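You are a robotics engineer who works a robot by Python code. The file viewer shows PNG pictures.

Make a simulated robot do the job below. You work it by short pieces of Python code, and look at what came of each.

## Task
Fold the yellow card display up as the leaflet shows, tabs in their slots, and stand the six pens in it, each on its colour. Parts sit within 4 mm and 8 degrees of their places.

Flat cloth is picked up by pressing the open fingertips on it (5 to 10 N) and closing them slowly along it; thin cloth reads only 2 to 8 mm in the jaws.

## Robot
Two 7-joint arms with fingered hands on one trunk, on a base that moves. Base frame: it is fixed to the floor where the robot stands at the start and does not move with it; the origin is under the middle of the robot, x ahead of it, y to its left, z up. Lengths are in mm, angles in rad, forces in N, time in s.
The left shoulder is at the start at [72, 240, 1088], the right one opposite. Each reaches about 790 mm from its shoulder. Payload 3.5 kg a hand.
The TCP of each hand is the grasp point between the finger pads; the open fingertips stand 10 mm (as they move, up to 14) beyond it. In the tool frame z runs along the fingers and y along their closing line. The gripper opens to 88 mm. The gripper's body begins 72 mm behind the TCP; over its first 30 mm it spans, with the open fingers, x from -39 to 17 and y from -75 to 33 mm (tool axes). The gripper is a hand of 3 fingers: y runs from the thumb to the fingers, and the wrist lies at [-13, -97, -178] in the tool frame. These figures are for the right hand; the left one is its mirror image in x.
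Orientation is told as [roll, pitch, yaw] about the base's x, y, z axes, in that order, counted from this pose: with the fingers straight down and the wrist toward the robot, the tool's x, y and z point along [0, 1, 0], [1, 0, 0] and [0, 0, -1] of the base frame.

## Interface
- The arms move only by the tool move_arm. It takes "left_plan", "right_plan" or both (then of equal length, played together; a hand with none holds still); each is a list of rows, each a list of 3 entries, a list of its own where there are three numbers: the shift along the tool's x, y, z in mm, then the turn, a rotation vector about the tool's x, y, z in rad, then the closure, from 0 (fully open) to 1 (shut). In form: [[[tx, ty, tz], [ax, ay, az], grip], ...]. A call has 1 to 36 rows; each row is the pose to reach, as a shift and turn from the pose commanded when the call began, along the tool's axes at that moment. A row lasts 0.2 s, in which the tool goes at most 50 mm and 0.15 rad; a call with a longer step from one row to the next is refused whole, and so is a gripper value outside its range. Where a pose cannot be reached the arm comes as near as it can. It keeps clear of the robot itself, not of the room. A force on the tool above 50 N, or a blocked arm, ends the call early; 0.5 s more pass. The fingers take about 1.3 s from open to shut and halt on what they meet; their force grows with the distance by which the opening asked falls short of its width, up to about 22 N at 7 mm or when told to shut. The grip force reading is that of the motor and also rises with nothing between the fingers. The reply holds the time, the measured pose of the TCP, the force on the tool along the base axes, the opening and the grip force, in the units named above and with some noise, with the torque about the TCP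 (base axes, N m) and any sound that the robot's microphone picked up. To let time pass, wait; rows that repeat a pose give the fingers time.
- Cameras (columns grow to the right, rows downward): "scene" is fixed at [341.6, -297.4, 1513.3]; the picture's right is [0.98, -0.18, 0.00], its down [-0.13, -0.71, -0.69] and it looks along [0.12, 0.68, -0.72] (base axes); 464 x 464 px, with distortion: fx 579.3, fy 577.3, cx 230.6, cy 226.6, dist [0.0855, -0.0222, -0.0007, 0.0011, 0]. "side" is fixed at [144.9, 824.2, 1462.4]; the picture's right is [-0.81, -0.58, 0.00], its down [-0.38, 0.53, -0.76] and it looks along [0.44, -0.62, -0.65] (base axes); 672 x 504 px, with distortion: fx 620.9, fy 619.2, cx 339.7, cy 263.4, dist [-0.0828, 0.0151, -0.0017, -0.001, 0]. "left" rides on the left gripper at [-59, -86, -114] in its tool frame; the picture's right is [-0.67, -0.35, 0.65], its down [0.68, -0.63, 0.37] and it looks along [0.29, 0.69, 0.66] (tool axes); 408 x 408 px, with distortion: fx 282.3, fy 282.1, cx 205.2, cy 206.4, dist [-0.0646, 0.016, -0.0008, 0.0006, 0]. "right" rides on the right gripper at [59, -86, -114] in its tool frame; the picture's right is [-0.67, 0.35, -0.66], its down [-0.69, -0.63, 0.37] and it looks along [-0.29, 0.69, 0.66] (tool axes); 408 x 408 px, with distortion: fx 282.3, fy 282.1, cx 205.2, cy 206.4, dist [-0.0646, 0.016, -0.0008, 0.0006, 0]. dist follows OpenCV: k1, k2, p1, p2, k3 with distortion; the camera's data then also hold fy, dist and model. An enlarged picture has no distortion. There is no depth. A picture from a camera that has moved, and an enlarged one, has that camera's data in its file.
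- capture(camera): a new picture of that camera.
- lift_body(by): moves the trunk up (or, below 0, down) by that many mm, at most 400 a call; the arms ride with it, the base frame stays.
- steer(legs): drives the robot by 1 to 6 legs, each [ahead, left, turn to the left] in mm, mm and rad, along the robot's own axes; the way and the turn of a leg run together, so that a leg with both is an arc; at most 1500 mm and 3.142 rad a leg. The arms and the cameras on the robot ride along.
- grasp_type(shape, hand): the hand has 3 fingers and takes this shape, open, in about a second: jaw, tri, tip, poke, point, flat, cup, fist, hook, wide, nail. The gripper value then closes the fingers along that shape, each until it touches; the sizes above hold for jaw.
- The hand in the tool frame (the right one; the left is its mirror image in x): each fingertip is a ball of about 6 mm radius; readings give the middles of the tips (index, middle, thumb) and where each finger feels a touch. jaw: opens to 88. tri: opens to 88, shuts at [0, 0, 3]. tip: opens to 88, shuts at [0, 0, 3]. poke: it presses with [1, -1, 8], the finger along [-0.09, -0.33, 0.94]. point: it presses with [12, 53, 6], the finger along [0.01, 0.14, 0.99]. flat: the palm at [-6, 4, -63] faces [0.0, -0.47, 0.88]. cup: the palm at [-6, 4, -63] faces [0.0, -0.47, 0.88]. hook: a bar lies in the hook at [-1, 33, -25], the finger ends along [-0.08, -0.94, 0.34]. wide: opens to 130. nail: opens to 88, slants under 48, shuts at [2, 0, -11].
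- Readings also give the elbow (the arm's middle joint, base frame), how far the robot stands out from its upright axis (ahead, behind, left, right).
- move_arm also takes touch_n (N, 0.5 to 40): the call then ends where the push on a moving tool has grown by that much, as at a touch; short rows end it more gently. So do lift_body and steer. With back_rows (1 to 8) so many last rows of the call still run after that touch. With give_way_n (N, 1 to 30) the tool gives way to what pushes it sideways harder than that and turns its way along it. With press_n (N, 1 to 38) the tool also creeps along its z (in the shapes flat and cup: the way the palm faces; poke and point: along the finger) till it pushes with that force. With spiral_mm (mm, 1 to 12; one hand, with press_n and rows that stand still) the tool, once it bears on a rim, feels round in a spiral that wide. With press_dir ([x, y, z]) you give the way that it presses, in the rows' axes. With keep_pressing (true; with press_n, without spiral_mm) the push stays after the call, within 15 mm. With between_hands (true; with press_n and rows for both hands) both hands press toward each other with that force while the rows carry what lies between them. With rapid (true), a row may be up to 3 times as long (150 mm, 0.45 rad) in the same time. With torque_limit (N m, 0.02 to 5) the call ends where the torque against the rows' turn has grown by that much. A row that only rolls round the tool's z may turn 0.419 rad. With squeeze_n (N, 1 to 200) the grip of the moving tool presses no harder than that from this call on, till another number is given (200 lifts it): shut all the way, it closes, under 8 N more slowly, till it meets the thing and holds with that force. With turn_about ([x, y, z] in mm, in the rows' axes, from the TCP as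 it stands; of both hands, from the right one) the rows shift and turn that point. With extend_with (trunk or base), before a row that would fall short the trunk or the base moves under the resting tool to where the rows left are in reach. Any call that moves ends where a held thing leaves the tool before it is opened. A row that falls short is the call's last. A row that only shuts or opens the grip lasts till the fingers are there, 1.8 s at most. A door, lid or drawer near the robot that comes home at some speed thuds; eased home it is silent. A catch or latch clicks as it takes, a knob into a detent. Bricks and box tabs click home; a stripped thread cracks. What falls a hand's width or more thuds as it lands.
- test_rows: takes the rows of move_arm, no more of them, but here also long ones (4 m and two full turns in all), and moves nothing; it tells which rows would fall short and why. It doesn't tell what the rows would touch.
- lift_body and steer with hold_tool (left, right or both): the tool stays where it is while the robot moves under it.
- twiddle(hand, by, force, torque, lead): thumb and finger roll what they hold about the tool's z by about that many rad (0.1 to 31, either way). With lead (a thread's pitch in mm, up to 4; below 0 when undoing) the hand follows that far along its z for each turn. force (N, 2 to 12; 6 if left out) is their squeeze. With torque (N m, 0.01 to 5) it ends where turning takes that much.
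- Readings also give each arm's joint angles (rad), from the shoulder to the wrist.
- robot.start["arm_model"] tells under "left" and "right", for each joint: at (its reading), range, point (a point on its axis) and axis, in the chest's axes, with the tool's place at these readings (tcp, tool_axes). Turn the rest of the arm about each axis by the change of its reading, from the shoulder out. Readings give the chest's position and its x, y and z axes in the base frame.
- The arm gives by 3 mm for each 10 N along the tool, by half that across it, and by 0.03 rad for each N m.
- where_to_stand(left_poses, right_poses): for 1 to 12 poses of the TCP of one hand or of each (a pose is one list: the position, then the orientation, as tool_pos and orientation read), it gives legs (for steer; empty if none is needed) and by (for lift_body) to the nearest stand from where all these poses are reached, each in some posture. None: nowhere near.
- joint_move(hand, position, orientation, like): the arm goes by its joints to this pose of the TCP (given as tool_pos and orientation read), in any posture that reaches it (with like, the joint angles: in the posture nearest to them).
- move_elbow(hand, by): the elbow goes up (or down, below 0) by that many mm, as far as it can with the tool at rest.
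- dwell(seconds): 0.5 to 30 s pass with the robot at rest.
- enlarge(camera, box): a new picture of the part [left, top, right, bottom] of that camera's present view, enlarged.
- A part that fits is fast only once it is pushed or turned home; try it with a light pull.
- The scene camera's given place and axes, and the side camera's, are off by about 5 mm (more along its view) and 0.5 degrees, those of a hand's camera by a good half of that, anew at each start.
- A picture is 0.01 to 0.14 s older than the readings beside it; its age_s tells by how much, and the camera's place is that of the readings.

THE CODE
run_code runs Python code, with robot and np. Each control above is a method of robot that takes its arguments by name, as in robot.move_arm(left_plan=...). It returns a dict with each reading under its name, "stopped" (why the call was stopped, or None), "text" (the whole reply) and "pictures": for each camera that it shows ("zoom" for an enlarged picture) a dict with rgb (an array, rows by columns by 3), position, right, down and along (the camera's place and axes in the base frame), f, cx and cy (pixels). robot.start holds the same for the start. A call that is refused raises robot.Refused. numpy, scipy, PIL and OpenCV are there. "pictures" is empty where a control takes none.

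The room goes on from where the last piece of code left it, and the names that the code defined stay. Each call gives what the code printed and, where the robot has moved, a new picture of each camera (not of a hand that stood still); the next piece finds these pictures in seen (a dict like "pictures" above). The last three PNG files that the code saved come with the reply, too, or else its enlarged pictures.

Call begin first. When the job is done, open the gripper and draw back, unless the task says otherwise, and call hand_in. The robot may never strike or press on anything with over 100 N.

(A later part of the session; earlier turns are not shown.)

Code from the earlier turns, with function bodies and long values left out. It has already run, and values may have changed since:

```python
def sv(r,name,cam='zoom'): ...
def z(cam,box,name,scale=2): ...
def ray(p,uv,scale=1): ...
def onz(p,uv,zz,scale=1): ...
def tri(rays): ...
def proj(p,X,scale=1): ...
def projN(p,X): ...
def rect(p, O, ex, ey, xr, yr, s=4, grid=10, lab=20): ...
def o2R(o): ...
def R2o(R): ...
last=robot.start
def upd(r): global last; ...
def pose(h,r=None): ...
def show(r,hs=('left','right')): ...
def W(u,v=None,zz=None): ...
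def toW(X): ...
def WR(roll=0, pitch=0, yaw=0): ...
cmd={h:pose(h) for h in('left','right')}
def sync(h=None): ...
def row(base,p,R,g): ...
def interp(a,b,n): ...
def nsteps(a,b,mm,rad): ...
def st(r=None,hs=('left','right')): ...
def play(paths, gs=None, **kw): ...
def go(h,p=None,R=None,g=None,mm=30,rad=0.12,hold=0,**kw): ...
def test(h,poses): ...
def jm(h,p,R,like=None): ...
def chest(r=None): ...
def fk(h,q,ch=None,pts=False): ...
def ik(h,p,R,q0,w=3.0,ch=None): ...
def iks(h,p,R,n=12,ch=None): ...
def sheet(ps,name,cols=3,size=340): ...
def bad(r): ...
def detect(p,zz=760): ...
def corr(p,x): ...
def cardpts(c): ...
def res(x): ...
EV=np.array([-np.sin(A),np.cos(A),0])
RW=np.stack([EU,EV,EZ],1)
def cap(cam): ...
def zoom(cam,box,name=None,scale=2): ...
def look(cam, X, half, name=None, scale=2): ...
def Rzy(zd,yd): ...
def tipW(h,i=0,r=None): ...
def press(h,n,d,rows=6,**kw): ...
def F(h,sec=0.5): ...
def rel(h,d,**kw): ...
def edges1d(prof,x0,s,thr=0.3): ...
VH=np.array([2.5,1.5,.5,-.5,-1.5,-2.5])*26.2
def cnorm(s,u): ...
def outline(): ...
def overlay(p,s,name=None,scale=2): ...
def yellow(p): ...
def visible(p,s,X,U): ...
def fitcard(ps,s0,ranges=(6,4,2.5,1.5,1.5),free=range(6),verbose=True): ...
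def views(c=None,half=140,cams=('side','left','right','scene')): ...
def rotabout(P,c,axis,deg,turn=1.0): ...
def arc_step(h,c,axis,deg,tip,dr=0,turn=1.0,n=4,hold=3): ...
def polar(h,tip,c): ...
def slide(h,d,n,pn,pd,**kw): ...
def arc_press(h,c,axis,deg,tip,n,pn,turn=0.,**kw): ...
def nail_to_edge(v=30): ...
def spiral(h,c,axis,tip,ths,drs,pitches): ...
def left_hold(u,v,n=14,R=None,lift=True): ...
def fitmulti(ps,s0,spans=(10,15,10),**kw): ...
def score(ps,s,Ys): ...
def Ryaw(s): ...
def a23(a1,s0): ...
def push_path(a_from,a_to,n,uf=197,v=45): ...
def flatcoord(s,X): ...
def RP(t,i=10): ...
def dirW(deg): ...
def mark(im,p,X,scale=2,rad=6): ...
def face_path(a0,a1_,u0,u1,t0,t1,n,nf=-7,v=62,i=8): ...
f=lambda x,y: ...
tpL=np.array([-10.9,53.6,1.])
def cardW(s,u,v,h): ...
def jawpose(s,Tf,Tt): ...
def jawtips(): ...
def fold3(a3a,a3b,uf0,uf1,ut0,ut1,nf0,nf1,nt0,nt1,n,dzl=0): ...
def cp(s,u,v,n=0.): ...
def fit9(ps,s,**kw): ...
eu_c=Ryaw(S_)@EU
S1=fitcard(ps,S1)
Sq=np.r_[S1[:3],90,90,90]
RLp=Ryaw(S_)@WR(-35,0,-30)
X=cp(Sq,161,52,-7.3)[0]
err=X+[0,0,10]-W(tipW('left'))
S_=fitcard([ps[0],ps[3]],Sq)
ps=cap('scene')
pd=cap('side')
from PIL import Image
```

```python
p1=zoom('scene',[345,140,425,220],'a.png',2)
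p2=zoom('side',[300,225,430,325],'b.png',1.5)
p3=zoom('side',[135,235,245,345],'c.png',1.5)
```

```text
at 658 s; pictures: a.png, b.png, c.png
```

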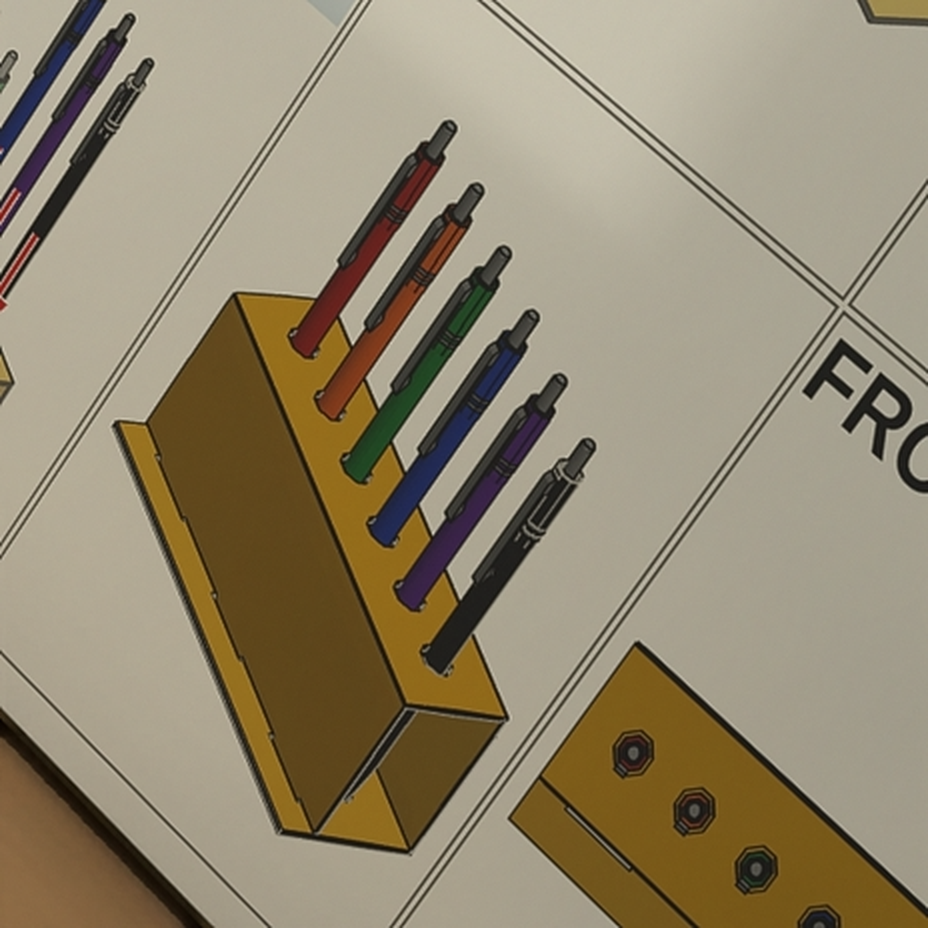

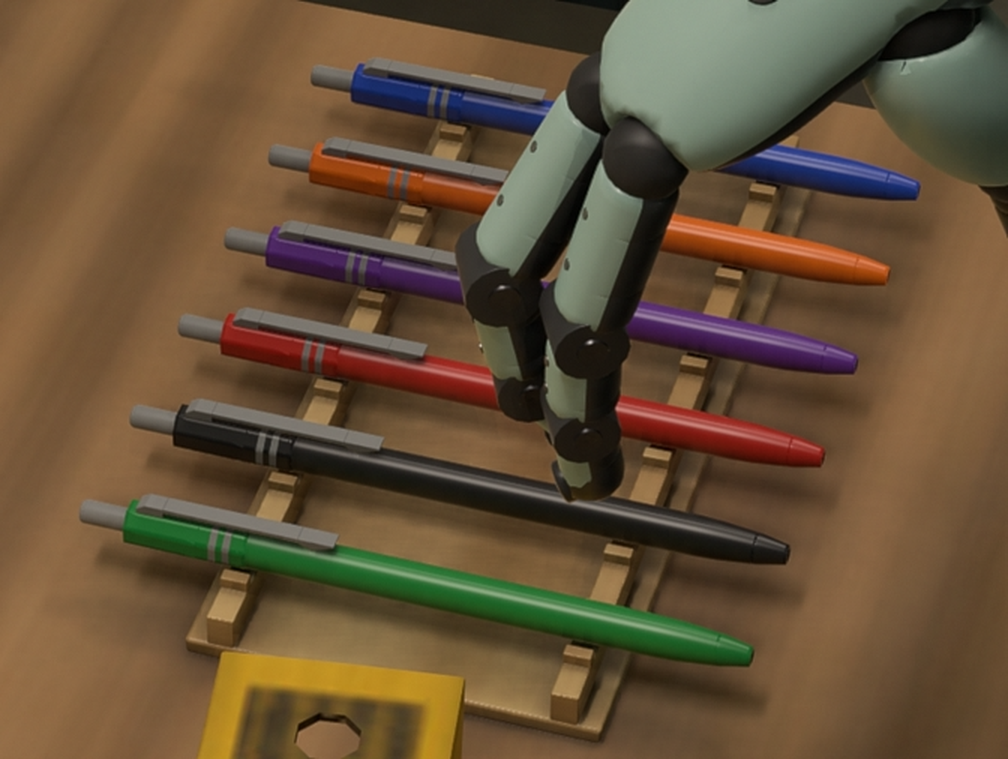

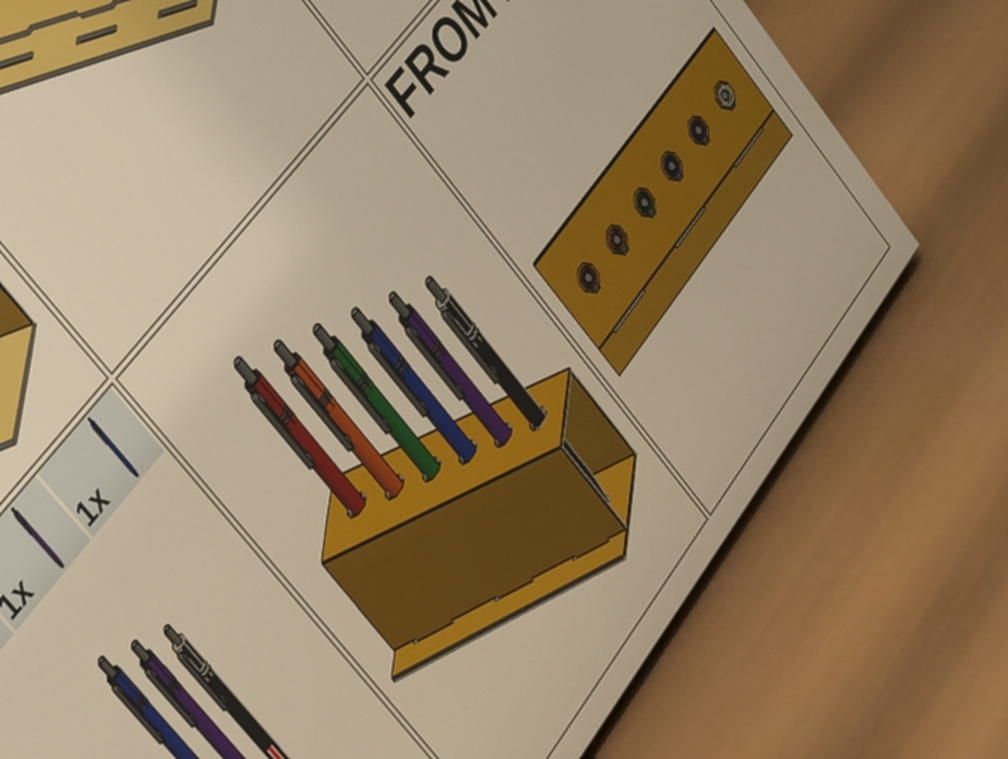

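```python
am=robot.start['arm_model']
for j in am['right']['joints'] if isinstance(am['right'],dict) and 'joints' in am['right'] else am['right']:
    print(j)
print(am['right'] if isinstance(am['right'],dict) else '')
import dis
print(last.keys())
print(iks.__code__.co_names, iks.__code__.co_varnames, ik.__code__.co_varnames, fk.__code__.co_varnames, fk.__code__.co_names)
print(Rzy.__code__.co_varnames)
print(iks('right',W(100,-236,780),Rzy([0,0,-1],[0,-1,0])))
print(iks('right',W(100,-236,780),Rzy([0,0,-1],[0,1,0])))
for v in VH: print(v,toW(cp(S_,141.7,v,-1)).round(1),toW(cp(S_,39,v)).round(1))
```

```text
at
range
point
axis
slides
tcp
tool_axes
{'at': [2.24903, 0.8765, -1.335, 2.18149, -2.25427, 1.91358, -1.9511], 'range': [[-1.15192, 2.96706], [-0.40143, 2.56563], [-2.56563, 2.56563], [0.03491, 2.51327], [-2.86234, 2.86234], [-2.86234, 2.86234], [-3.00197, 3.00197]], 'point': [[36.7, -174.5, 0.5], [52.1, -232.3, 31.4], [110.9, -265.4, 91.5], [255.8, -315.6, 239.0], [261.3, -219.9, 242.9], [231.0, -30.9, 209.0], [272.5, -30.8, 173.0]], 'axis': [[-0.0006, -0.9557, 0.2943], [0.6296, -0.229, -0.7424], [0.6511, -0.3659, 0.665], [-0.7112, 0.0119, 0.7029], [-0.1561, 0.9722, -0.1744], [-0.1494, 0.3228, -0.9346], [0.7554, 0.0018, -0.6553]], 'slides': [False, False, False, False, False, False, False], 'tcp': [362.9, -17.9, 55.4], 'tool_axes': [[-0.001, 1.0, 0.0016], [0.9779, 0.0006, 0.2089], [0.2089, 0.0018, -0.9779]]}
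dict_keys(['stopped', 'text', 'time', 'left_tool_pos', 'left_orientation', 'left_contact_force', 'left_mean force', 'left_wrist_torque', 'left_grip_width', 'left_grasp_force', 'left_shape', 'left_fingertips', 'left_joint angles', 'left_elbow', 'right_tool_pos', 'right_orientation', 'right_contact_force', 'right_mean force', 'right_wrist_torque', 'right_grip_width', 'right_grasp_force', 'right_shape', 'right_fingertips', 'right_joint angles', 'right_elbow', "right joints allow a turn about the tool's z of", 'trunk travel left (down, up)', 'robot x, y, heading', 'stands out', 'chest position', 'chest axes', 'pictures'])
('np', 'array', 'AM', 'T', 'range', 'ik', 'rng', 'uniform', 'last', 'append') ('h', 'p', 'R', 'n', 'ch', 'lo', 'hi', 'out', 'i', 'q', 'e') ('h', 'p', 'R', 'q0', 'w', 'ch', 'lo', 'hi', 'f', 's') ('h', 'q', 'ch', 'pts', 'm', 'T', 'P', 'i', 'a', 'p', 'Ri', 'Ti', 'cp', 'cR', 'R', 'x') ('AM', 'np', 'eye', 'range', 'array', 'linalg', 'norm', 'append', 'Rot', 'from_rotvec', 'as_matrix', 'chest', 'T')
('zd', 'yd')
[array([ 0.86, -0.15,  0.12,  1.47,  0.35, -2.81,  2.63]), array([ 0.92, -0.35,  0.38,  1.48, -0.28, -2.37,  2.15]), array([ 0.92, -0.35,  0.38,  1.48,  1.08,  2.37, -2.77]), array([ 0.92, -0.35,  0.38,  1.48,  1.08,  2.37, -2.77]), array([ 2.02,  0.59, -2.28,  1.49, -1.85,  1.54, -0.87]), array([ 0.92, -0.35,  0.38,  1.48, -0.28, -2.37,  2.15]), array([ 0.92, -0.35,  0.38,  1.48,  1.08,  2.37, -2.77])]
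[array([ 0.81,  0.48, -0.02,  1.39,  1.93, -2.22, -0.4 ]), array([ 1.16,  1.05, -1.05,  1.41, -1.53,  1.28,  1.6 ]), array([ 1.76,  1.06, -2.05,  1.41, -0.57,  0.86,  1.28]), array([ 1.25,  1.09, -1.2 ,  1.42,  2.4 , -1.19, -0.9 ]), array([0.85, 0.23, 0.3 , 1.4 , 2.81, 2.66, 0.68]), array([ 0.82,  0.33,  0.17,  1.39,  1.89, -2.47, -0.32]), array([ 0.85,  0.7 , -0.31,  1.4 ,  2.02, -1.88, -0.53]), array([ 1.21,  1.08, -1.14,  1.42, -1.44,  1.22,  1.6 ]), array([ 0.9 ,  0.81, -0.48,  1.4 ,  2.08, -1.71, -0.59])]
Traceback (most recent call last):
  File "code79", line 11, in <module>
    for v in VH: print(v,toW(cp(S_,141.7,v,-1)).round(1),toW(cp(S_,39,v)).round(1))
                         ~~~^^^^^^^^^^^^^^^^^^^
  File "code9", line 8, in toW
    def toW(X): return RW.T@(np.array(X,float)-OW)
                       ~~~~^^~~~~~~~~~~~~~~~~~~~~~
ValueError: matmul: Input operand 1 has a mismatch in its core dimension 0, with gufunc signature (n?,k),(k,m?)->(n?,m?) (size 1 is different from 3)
at 658 s; pictures: none, as the robot has not moved
```

```python
def cpw(s,u,v,n=0.0): return toW(np.ravel(cp(s,u,v,n)))
print(np.shape(cp(S_,141.7,0,-1)), cp(S_,141.7,0,-1))
for v in VH: print(v,cpw(S_,141.7,v,-1).round(1),cpw(S_,39,v).round(1))
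def RB(a,yaw=0,sgn=1):
    # a: degrees of finger direction from straight down toward +u ; closing line along sgn*v
    a=np.radians(a); y=np.radians(yaw)
    Rz=np.array([[np.cos(y),-np.sin(y),0],[np.sin(y),np.cos(y),0],[0,0,1]])
    return Rzy(Rz@np.array([np.sin(a),0,-np.cos(a)]),Rz@np.array([0,sgn,0.]))
for sgn in (1,-1):
  for tilt in (0,15):
    poses=[(W(50,-150,920),WR(0,0,45*sgn)),(W(100,-236,880),RB(-tilt,0,sgn)),(W(100,-236,780),RB(-tilt,0,sgn)),(W(100,-334,780),RB(-tilt,0,sgn)),(W(100,-172,780),RB(-tilt,0,sgn)),(W(100,-200,900),RB(-tilt,0,sgn)),(W(80,-100,930),RB(45-tilt,5,sgn)),(W(56,55,920),RB(90-tilt,9,sgn)),(W(56,55,845),RB(90-tilt,9,sgn)),(W(78,-75,845),RB(90-tilt,9,sgn))]
    print(sgn,tilt); print(test('right',poses))
```

```text
(1, 3) [[486.96 369.59 818.12]]
65.5 [ 52.8  61.8 818.1] [ 54.9  62.1 761.2]
39.3 [ 57.1  35.9 818.1] [ 59.2  36.3 761.2]
13.1 [ 61.4  10.1 818.1] [ 63.5  10.4 761.2]
-13.1 [ 65.7 -15.8 818.1] [ 67.8 -15.4 761.2]
-39.3 [ 70.  -41.6 818.1] [ 72.1 -41.3 761.2]
-65.5 [ 74.3 -67.5 818.1] [ 76.4 -67.1 761.2]
1 0
{'stopped': None, 'text': 'every row is in reach\nright fingertips at the last pose, as now bent (base frame): [[505.0, 344.0, 839.0], [506.0, 345.0, 853.0], [543.0, 266.0, 844.0]]', 'every row is in reach': '', 'right fingertips at the last pose, as now bent (base frame)': [[505.0, 344.0, 839.0], [506.0, 345.0, 853.0], [543.0, 266.0, 844.0]], 'pictures': {}}
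1 15
{'stopped': None, 'text': 'every row is in reach\nright fingertips at the last pose, as now bent (base frame): [[503.0, 344.0, 838.0], [507.0, 346.0, 852.0], [543.0, 266.0, 844.0]]', 'every row is in reach': '', 'right fingertips at the last pose, as now bent (base frame)': [[503.0, 344.0, 838.0], [507.0, 346.0, 852.0], [543.0, 266.0, 844.0]], 'pictures': {}}
-1 0
{'stopped': None, 'text': 'right hand would fall short: row 7, 8, 9, 10 (row 7: joint 3, 7 at its end (1 is at the shoulder); short by 88.0 mm and 0.768 rad; another posture of the arm reaches the last pose; with extend_with the robot looks for a place from which the rows are in reach)\nright fingertips at the last pose, as now bent (base frame): [[543.0, 267.0, 849.0], [544.0, 268.0, 835.0], [503.0, 345.0, 844.0]]', 'right hand would fall short': 'row 7, 8, 9, 10 (row 7: joint 3, 7 at its end (1 is at the shoulder); short by 88.0 mm and 0.768 rad; another posture of the arm reaches the last pose; with extend_with the robot looks for a place from which the rows are in reach)', 'right fingertips at the last pose, as now bent (base frame)': [[543.0, 267.0, 849.0], [544.0, 268.0, 835.0], [503.0, 345.0, 844.0]], 'pictures': {}}
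-1 15
{'stopped': None, 'text': 'right hand would fall short: row 7, 8, 9, 10 (row 7: joint 3, 7 at its end (1 is at the shoulder); short by 45.0 mm and 0.384 rad; another posture of the arm reaches the last pose; with extend_with the robot looks for a place from which the rows are in reach)\nright fingertips at the last pose, as now bent (base frame): [[544.0, 268.0, 848.0], [542.0, 267.0, 835.0], [503.0, 345.0, 844.0]]', 'right hand would fall short': 'row 7, 8, 9, 10 (row 7: joint 3, 7 at its end (1 is at the shoulder); short by 45.0 mm and 0.384 rad; another posture of the arm reaches the last pose; with extend_with the robot looks for a place from which the rows are in reach)', 'right fingertips at the last pose, as now bent (base frame)': [[544.0, 268.0, 848.0], [542.0, 267.0, 835.0], [503.0, 345.0, 844.0]], 'pictures': {}}
at 658 s; pictures: scene, side
```

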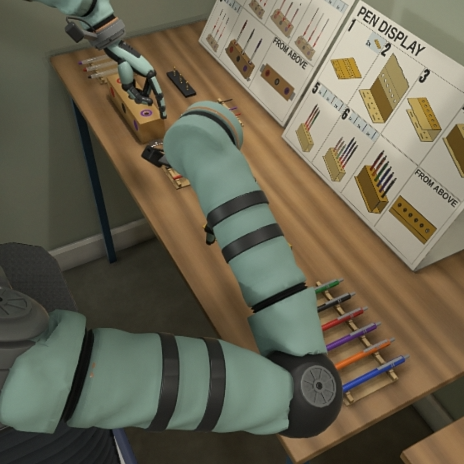

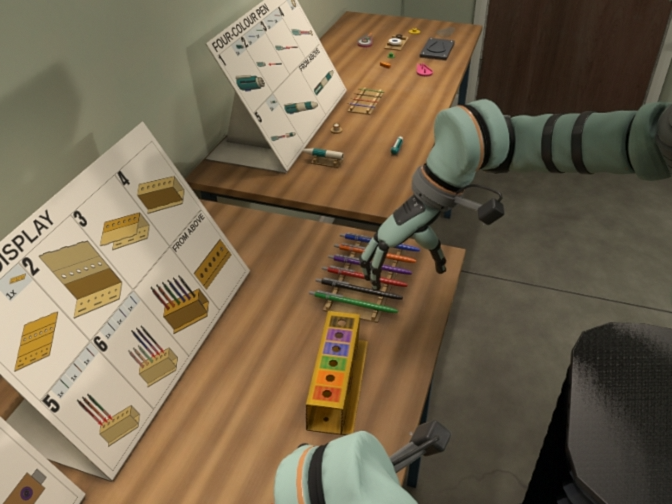

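```python
r=go('right',W(50,-150,930),WR(0,0,45),g=0.15); 
r=go('right',W(100,-250,900),RB(-12),g=0.15,hold=2); st(('right',))
pr=cap('right')
Image.fromarray(pr['rgb']).resize((816,816),Image.LANCZOS).save('a.png')
pS=look('side',W(60,80,790),55,'b.png')
pC=look('scene',W(90,-250,778),130,'c.png')
```

```text
Traceback (most recent call last):
  File "code81", line 2, in <module>
    r=go('right',W(100,-250,900),RB(-12),g=0.15,hold=2); st(('right',))
                                                         ~~^^^^^^^^^^^^
  File "code9", line 24, in st
    print('t',r['time'],'stopped:',r['stopped'])
              ~^^^^^^^^
TypeError: tuple indices must be integers or slices, not str
at 661 s; pictures: scene, right, side
```

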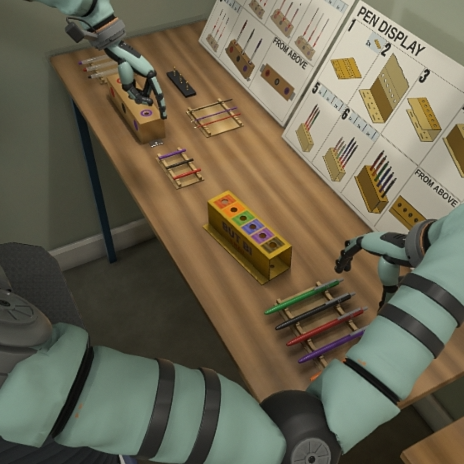

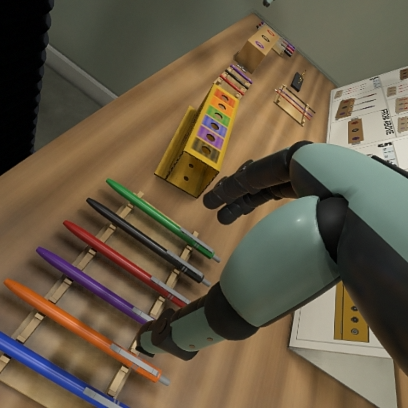

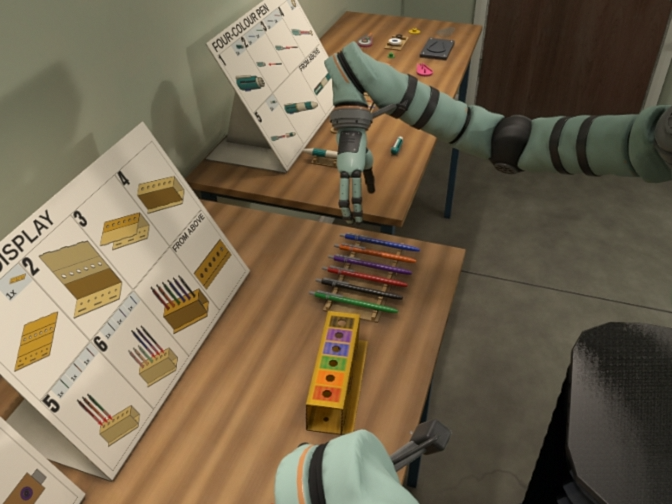

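```python
st(hs=('right',))
pR=zoom('right',[0,170,240,410-2],'a.png',2)
pS=look('side',W(90,-250,778),105,'b.png')
pC=look('scene',W(90,-230,778),100,'c.png')
print(pR['rgb'].shape,pS['rgb'].shape,pC['rgb'].shape)
```

```text
t 660.8 stopped: None
  right [  98.4  -250.29  900.  ] [12.03  0.29 89.94] F [-0.34 -0.33 -0.1 ] w 72.0 gf 0.0 elb [-116. -402.  958.] q [1.075, 0.717, -0.19, 1.3, 2.51, -2.484, 0.07]
  >> right joints allow a turn about the tool's z of: [3.316, -0.349]
(408, 408, 3) (506, 672, 3) (464, 464, 3)
at 661 s; pictures: a.png, b.png, c.png
```

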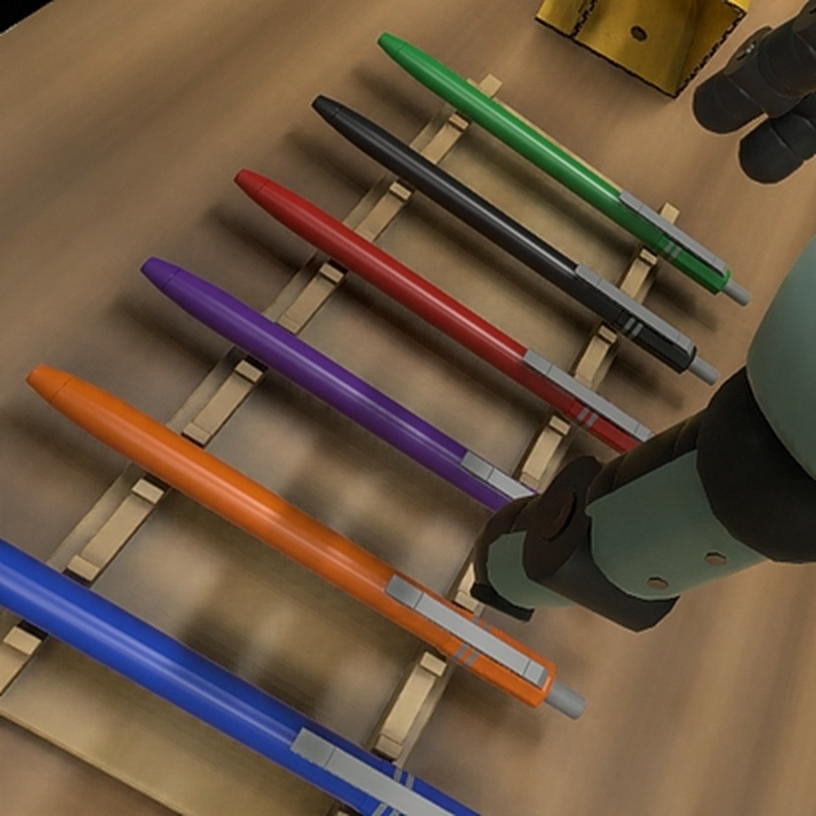

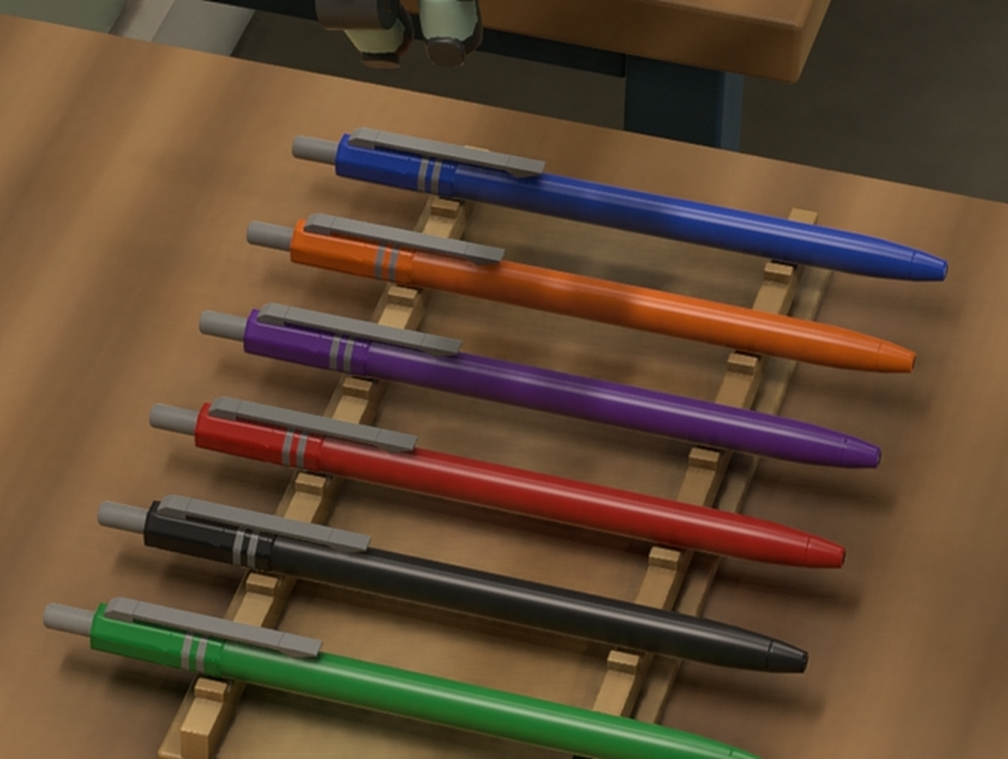

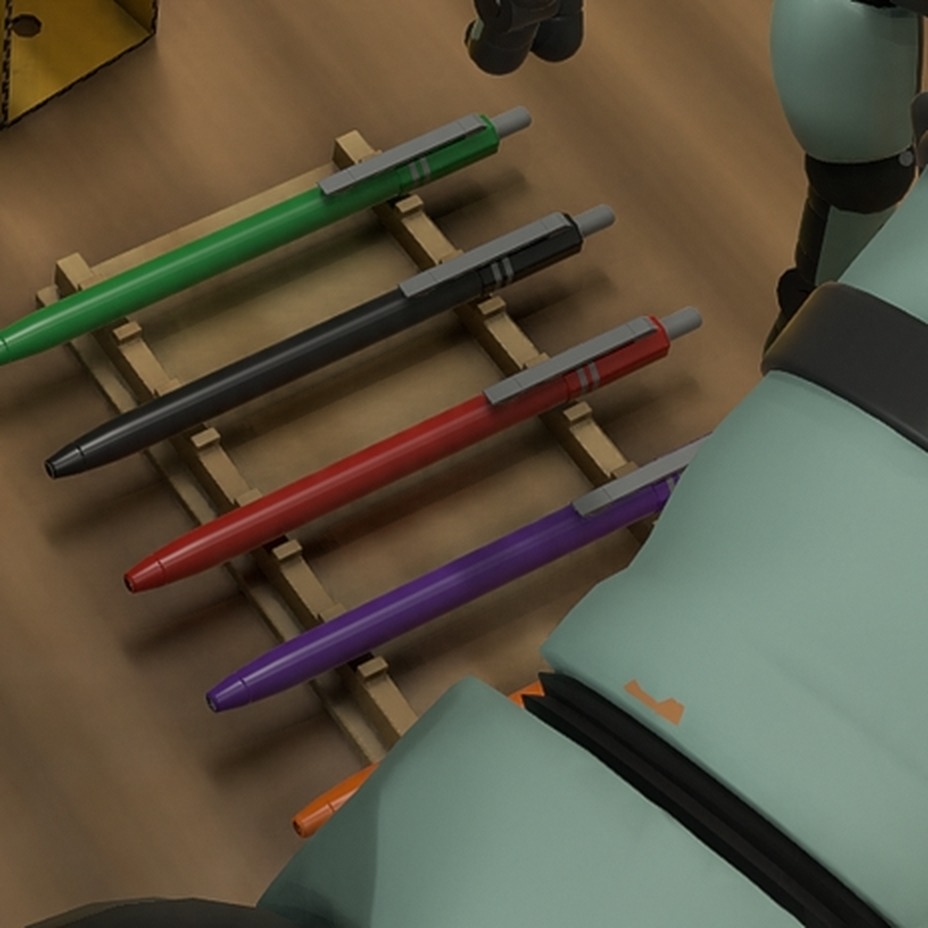

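```python
tips={'green':[(pR,(382,39),2)],
'black':[(pR,(316,102),2),(pS,(805,662),1.5),(pC,(50,469),2)],
'red':[(pR,(238,177),2),(pS,(842,557),1.5),(pC,(129,583),2)],
'purple':[(pR,(145,266),2),(pS,(878,458),1.5),(pC,(212,702),2)],
'orange':[(pR,(31,374),2),(pS,(912,363),1.5),(pC,(298,828),2)],
'blue':[(pS,(945,270),1.5)]}
ends={'green':[(pR,(749,300),2),(pS,(45,615),1.5),(pC,(529,116),2)],
'black':[(pR,(716,378),2),(pS,(99,513),1.5),(pC,(613,214),2)],
'red':[(pS,(150,415),1.5),(pC,(701,316),2)],
'purple':[(pS,(200,321),1.5)],
'orange':[(pR,(582,708),2),(pS,(248,232),1.5)],
'blue':[(pS,(293,146),1.5)]}
for nm,D in (('tip',tips),('end',ends)):
    for k,L in D.items():
        if len(L)>1:
            out=tri([ray(p,uv,s) for p,uv,s in L])
            X=out[0] if isinstance(out,tuple) else out
            print(nm,k,toW(X).round(1), out[1] if isinstance(out,tuple) else '')
            if len(L)==3:
                out=tri([ray(p,uv,s) for p,uv,s in L[1:]]); X=out[0] if isinstance(out,tuple) else out
                print('     side+scene',toW(X).round(1))
```

```text
tip black [  11.7 -186.4  776.7] [2.4800341630737517, 1.618683931880928, 1.1930457196711841]
     side+scene [  10.6 -187.5  776.5]
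tip red [  11.7 -218.7  776.5] [2.2923312781790566, 1.535232676252629, 1.0464044063903437]
     side+scene [  10.7 -219.7  776.6]
tip purple [  11.6 -250.8  776.4] [2.158806812371742, 1.5652335261909338, 0.9185731285597089]
     side+scene [  10.7 -251.8  776.5]
tip orange [  11.5 -283.   776.1] [2.0556573538096594, 1.4332146943963864, 0.9693754851785956]
     side+scene [  10.6 -284.1  776.4]
end green [ 159.4 -154.5  777.5] [2.54225741847304, 1.3759797891359176, 1.6394391611636523]
     side+scene [ 158.9 -155.5  776. ]
end black [ 159.3 -186.6  777.4] [2.300805708380649, 1.2623346794085637, 1.5953504892863795]
     side+scene [ 159.  -187.7  776. ]
end red [ 159.2 -220.   776.1] [0.4585393963670597, 0.45853939636715185]
end orange [ 158.9 -281.7  778.7] [1.4523444709587727, 1.4523444709588595]
at 661 s; pictures: none, as the robot has not moved
```

```python
PV={'green':-155.5,'black':-187.6,'red':-219.8,'purple':-251.9,'orange':-284.1,'blue':-316.2}
print(last['right_fingertips'])
from PIL import ImageDraw
def tipsB(h):
    p,R=pose(h); T=last[h+'_fingertips']
    return T
def circ(im,p,X,rmm,sc,col=(255,0,0)):
    uv=np.ravel(projN(p,np.array([X],float)))*sc+(sc-1)/2
    d=np.dot(np.array(X)-np.array(p['position']),np.array(p['along']))
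    r=rmm*p['f']/d*sc
    ImageDraw.Draw(im).ellipse([uv[0]-r,uv[1]-r,uv[0]+r,uv[1]+r],outline=col)
    return uv
T=[W(*tipW('right',i)) for i in range(3)]
print([toW(t).round(1) for t in T])
c=(T[0]+T[1]+T[2]*2)/4
for cam,nm,sc in (('side','a.png',1.5),('scene','b.png',2),('right','c.png',2)):
    p=look(cam,c if cam!='scene' else T[0],55 if cam!='scene' else 40)
    im=Image.fromarray(p['rgb']); im=im.resize((int(im.width*sc),int(im.height*sc)),Image.LANCZOS)
    for t in T: circ(im,p,t,6,sc)
    im.save(nm)
```

```text
[[4.9, 43.8, 3.0], [-9.1, 43.1, 3.7], [0.9, -43.7, 2.1]]
[array([  93. , -206.5,  897.9]), array([ 106.6, -207.2,  894.3]), array([  97. , -294. ,  898.4])]
at 661 s; pictures: a.png, b.png, c.png
```

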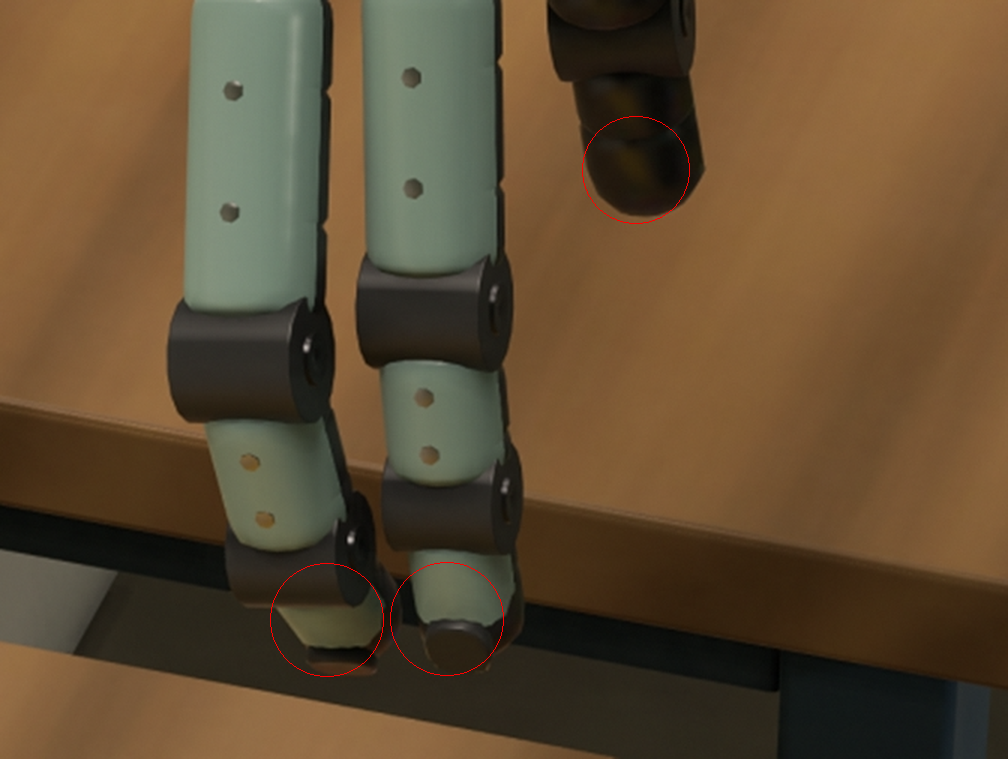

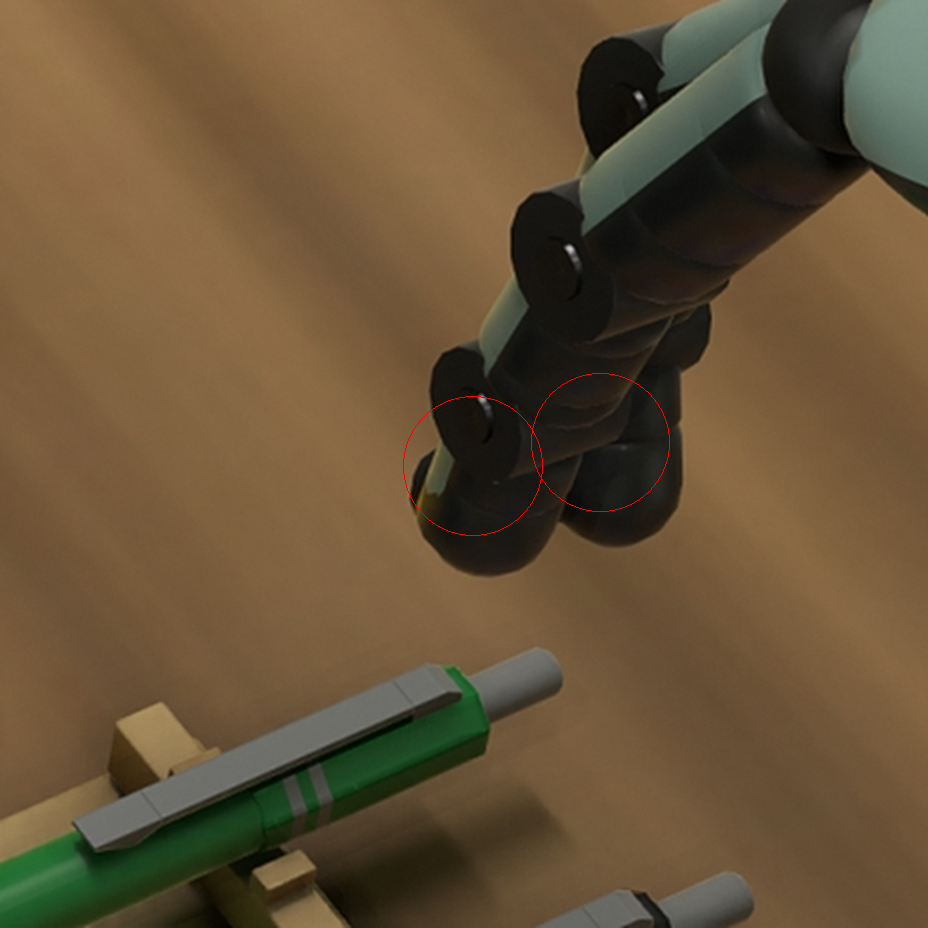

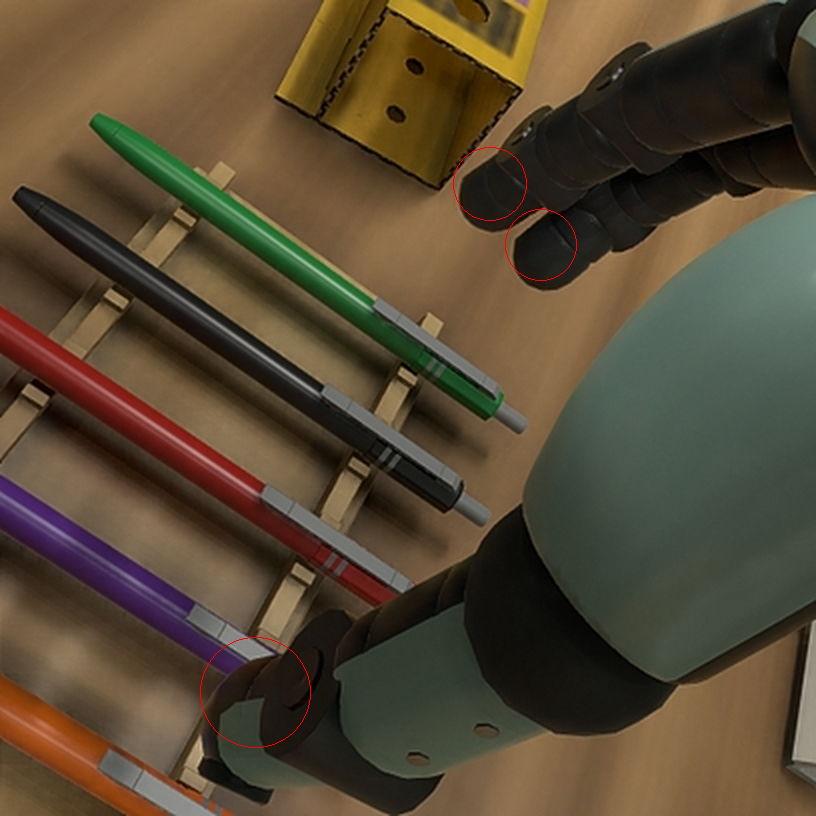

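```python
c=W(60,-3,790)
pS=look('side',c,100); pC=look('scene',c,105)
out=fitcard([pS,pC],S_)
print(out)
S1=out if not isinstance(out,tuple) else out[0]
pS2=look('side',W(50,80,790),42,'c.png')
overlay(pS2,S1,'a.png',1.5)
pC2=look('scene',W(72,-80,790),52)
overlay(pC2,S1,'b.png',2)
```

```text
card [27.33 -9.36  9.43 91.77 90.84 92.36] n [156, 164] med 0.22
[27.33 -9.36  9.43 91.77 90.84 92.36]
at 661 s; pictures: c.png, a.png, b.png
```

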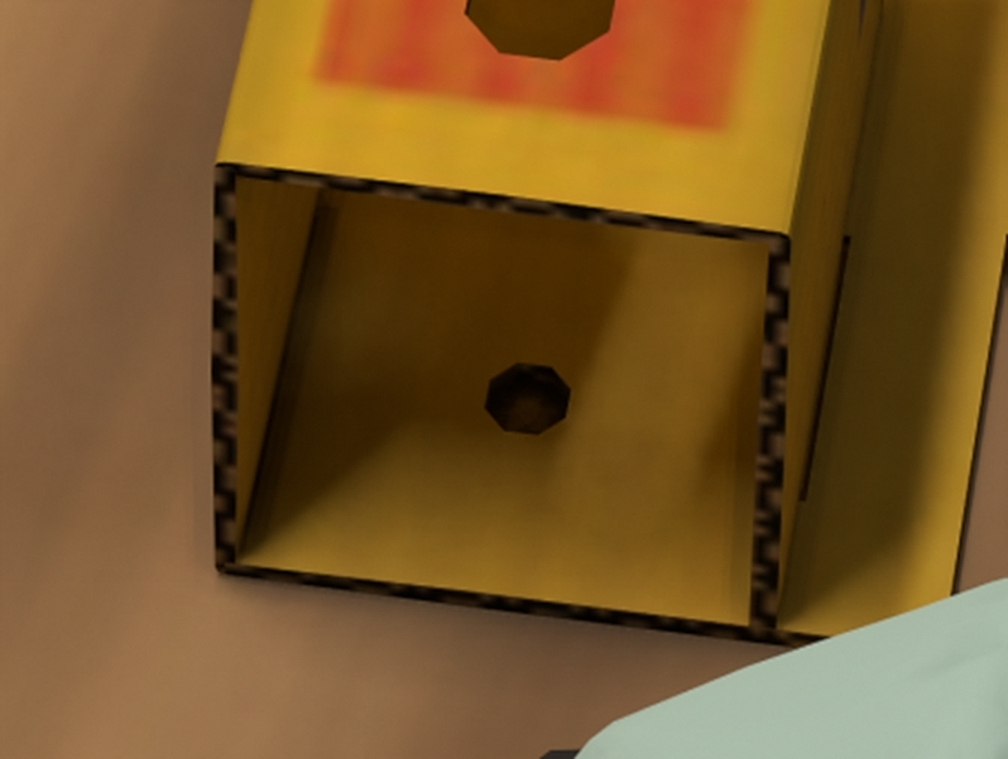

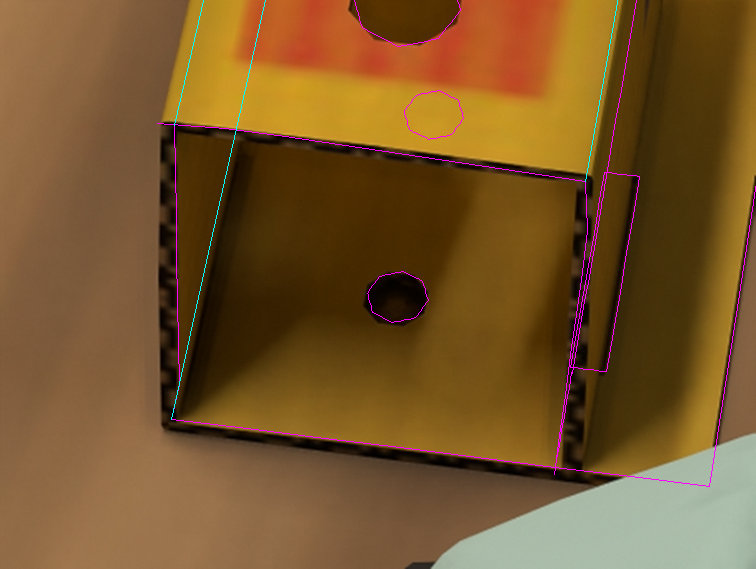

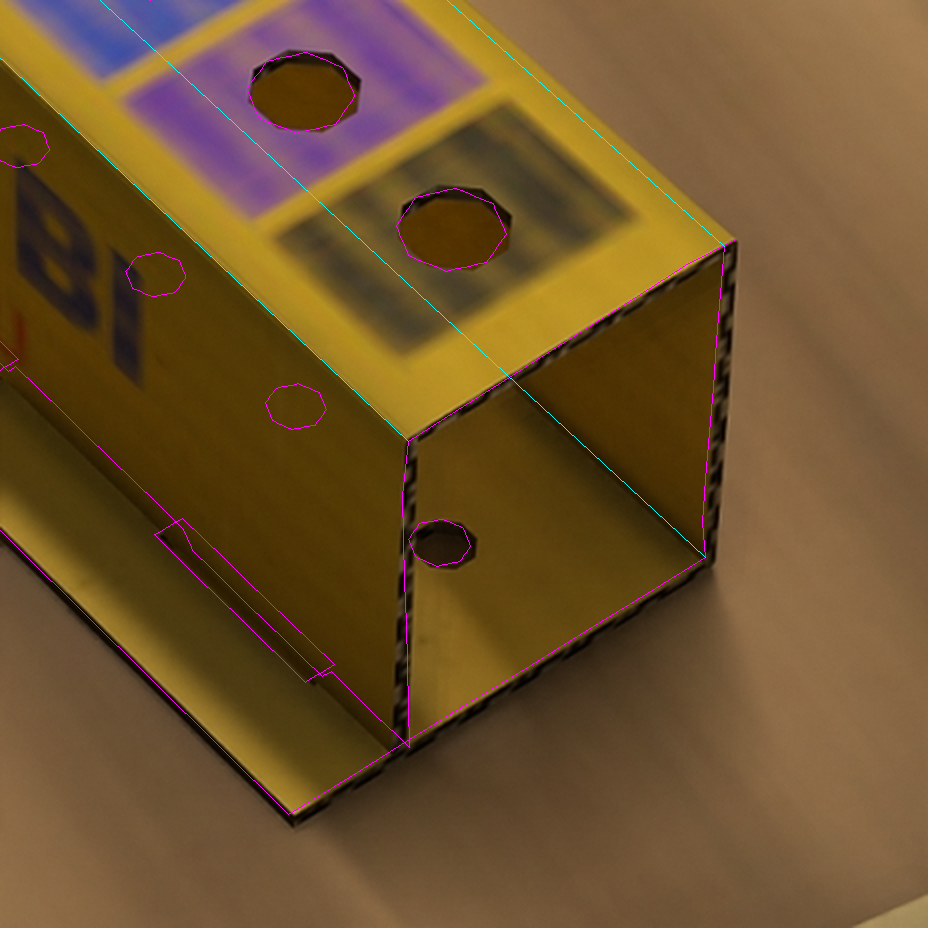

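```python
S_=np.array(S1)
yaw=np.radians(S_[2]); cu=np.array([np.cos(yaw),np.sin(yaw),0]); cv=np.array([-np.sin(yaw),np.cos(yaw),0])
O0=cpw(S_,39,0)
def rayW(p,uv,s):
    o,d=ray(p,uv,s)[:2]
    return toW(o),RW.T@np.array(d)
def atz(p,uv,s,z):
    o,d=rayW(p,uv,s); return o+d*(z-o[2])/d[2]
def loc(X): return np.array([np.dot(X-O0,cu),np.dot(X-O0,cv),X[2]]).round(2)
print('side back top',loc(atz(pS2,(217,163),1.5,818.8)),'bottom',loc(atz(pS2,(217,574),1.5,760.3)))
print('side front top',loc(atz(pS2,(789,235),1.5,818.8)),'bottom',loc(atz(pS2,(777,630),1.5,762)))
print('side base hole',loc(atz(pS2,(528,398),1.5,762)),'l',loc(atz(pS2,(485,398),1.5,762)),'r',loc(atz(pS2,(571,398),1.5,762)))
print('side top hole l',loc(atz(pS2,(465,10),1.5,818.8)),'r',loc(atz(pS2,(613,5),1.5,818.8)))
print('scene back top',loc(atz(pC2,(737,239),2,818.8)),'bottom',loc(atz(pC2,(714,566),2,760.3)))
print('scene front top',loc(atz(pC2,(405,440),2,818.8)),'bottom',loc(atz(pC2,(392,750),2,762)))
print('scene top hole',loc(atz(pC2,(455,227),2,818.8)),'base hole',loc(atz(pC2,(444,544),2,762)))
```

```text
side back top [ 21.48  86.47 818.8 ] bottom [ 24.03  86.14 760.3 ]
side front top [-26.16  86.81 818.8 ] bottom [-24.82  85.9  762.  ]
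side base hole [  0.2  65.6 762. ] l [  3.93  66.14 762.  ] r [ -3.52  65.06 762.  ]
side top hole l [  3.92  68.17 818.8 ] r [ -8.24  65.88 818.8 ]
scene back top [ 21.28 -86.63 818.8 ] bottom [ 24.13 -86.25 760.3 ]
scene front top [-26.9  -86.95 818.8 ] bottom [-24.   -85.62 762.  ]
scene top hole [ -2.43 -66.37 818.8 ] base hole [  0.38 -65.85 762.  ]
at 661 s; pictures: none, as the robot has not moved
```

```python
r=robot.move_elbow(hand='left',by=-120); upd(r); sync('left'); st(hs=('left',))
RL=WR(-10,0,-35)
X=cpw(S_,124,0,-1); print(X)
def tcpL(Xw,R=None):
    R=RL if R is None else R
    return W(*Xw)-R@np.array(tpL)
print(toW(tcpL(X)))
print(test('left',[(tcpL(X+[0,60,90]),RL),(tcpL(X+[0,0,40]),RL),(tcpL(X+[8,0,0]),RL)])['text'])
```

```text
t 662.1 stopped: None
  left [-30.08 247.4  920.3 ] [-20.28  10.08 -25.23] F [-0.31 -0.32  0.3 ] w 0.2 gf 0.1 elb [-288.  501. 1024.] q [0.422, 1.367, 0.016, 2.166, 2.108, -1.546, 0.885]
[ 81.12  -0.43 818.26]
[ 43.47  39.25 817.36]
every row is in reach
left fingertips at the last pose, as now bent (base frame): [[509.0, 382.0, 821.0], [461.0, 425.0, 864.0], [484.0, 390.0, 843.0]]
at 662 s; pictures: scene, side
```

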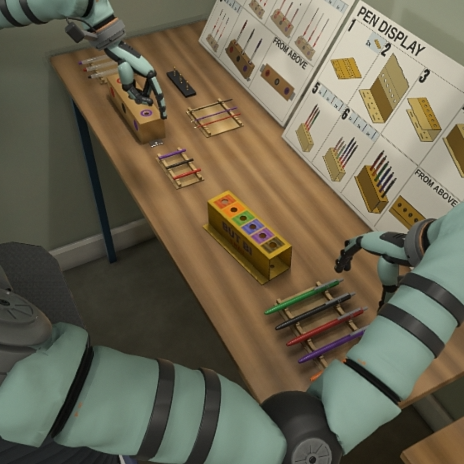

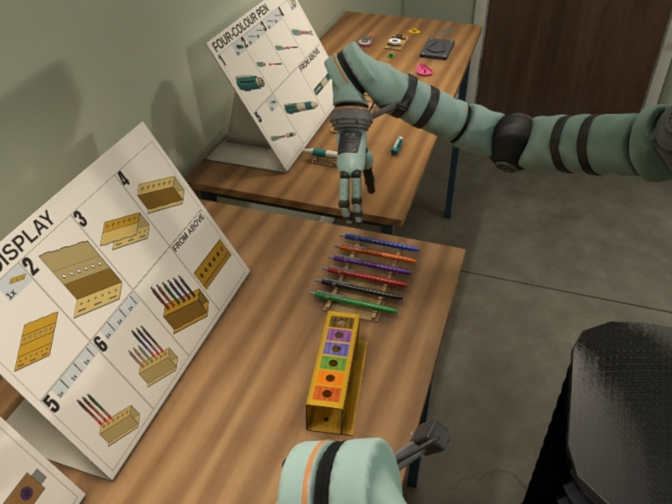

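```python
RL=WR(-5,5,-10)
X=cpw(S_,124.5,0,-1); X[2]=818.8+6
go('left',tcpL(X+[0,40,80]),RL)
go('left',tcpL(X+[0,0,10]),RL,hold=2); st(hs=('left',)); print(tipW('left',0).round(1),X)
pS=look('side',W(*X),70,'a.png'); pC=look('scene',W(*X),70,'b.png')
```

```text
t 665.9 stopped: None
  left [ 30.76  19.54 841.3 ] [-5.04  4.87 -9.99] F [ 0.3   0.17 -0.14] w 0.2 gf 0.1 elb [-105.  338.  964.] q [1.175, 0.721, -0.942, 2.108, 1.346, -1.929, 1.894]
  >> left joints allow a turn about the tool's z of: [2.618, -0.698]
[ 81.   -0.6 838. ] [ 80.63  -0.52 824.8 ]
at 666 s; pictures: scene, left, side, a.png, b.png
```

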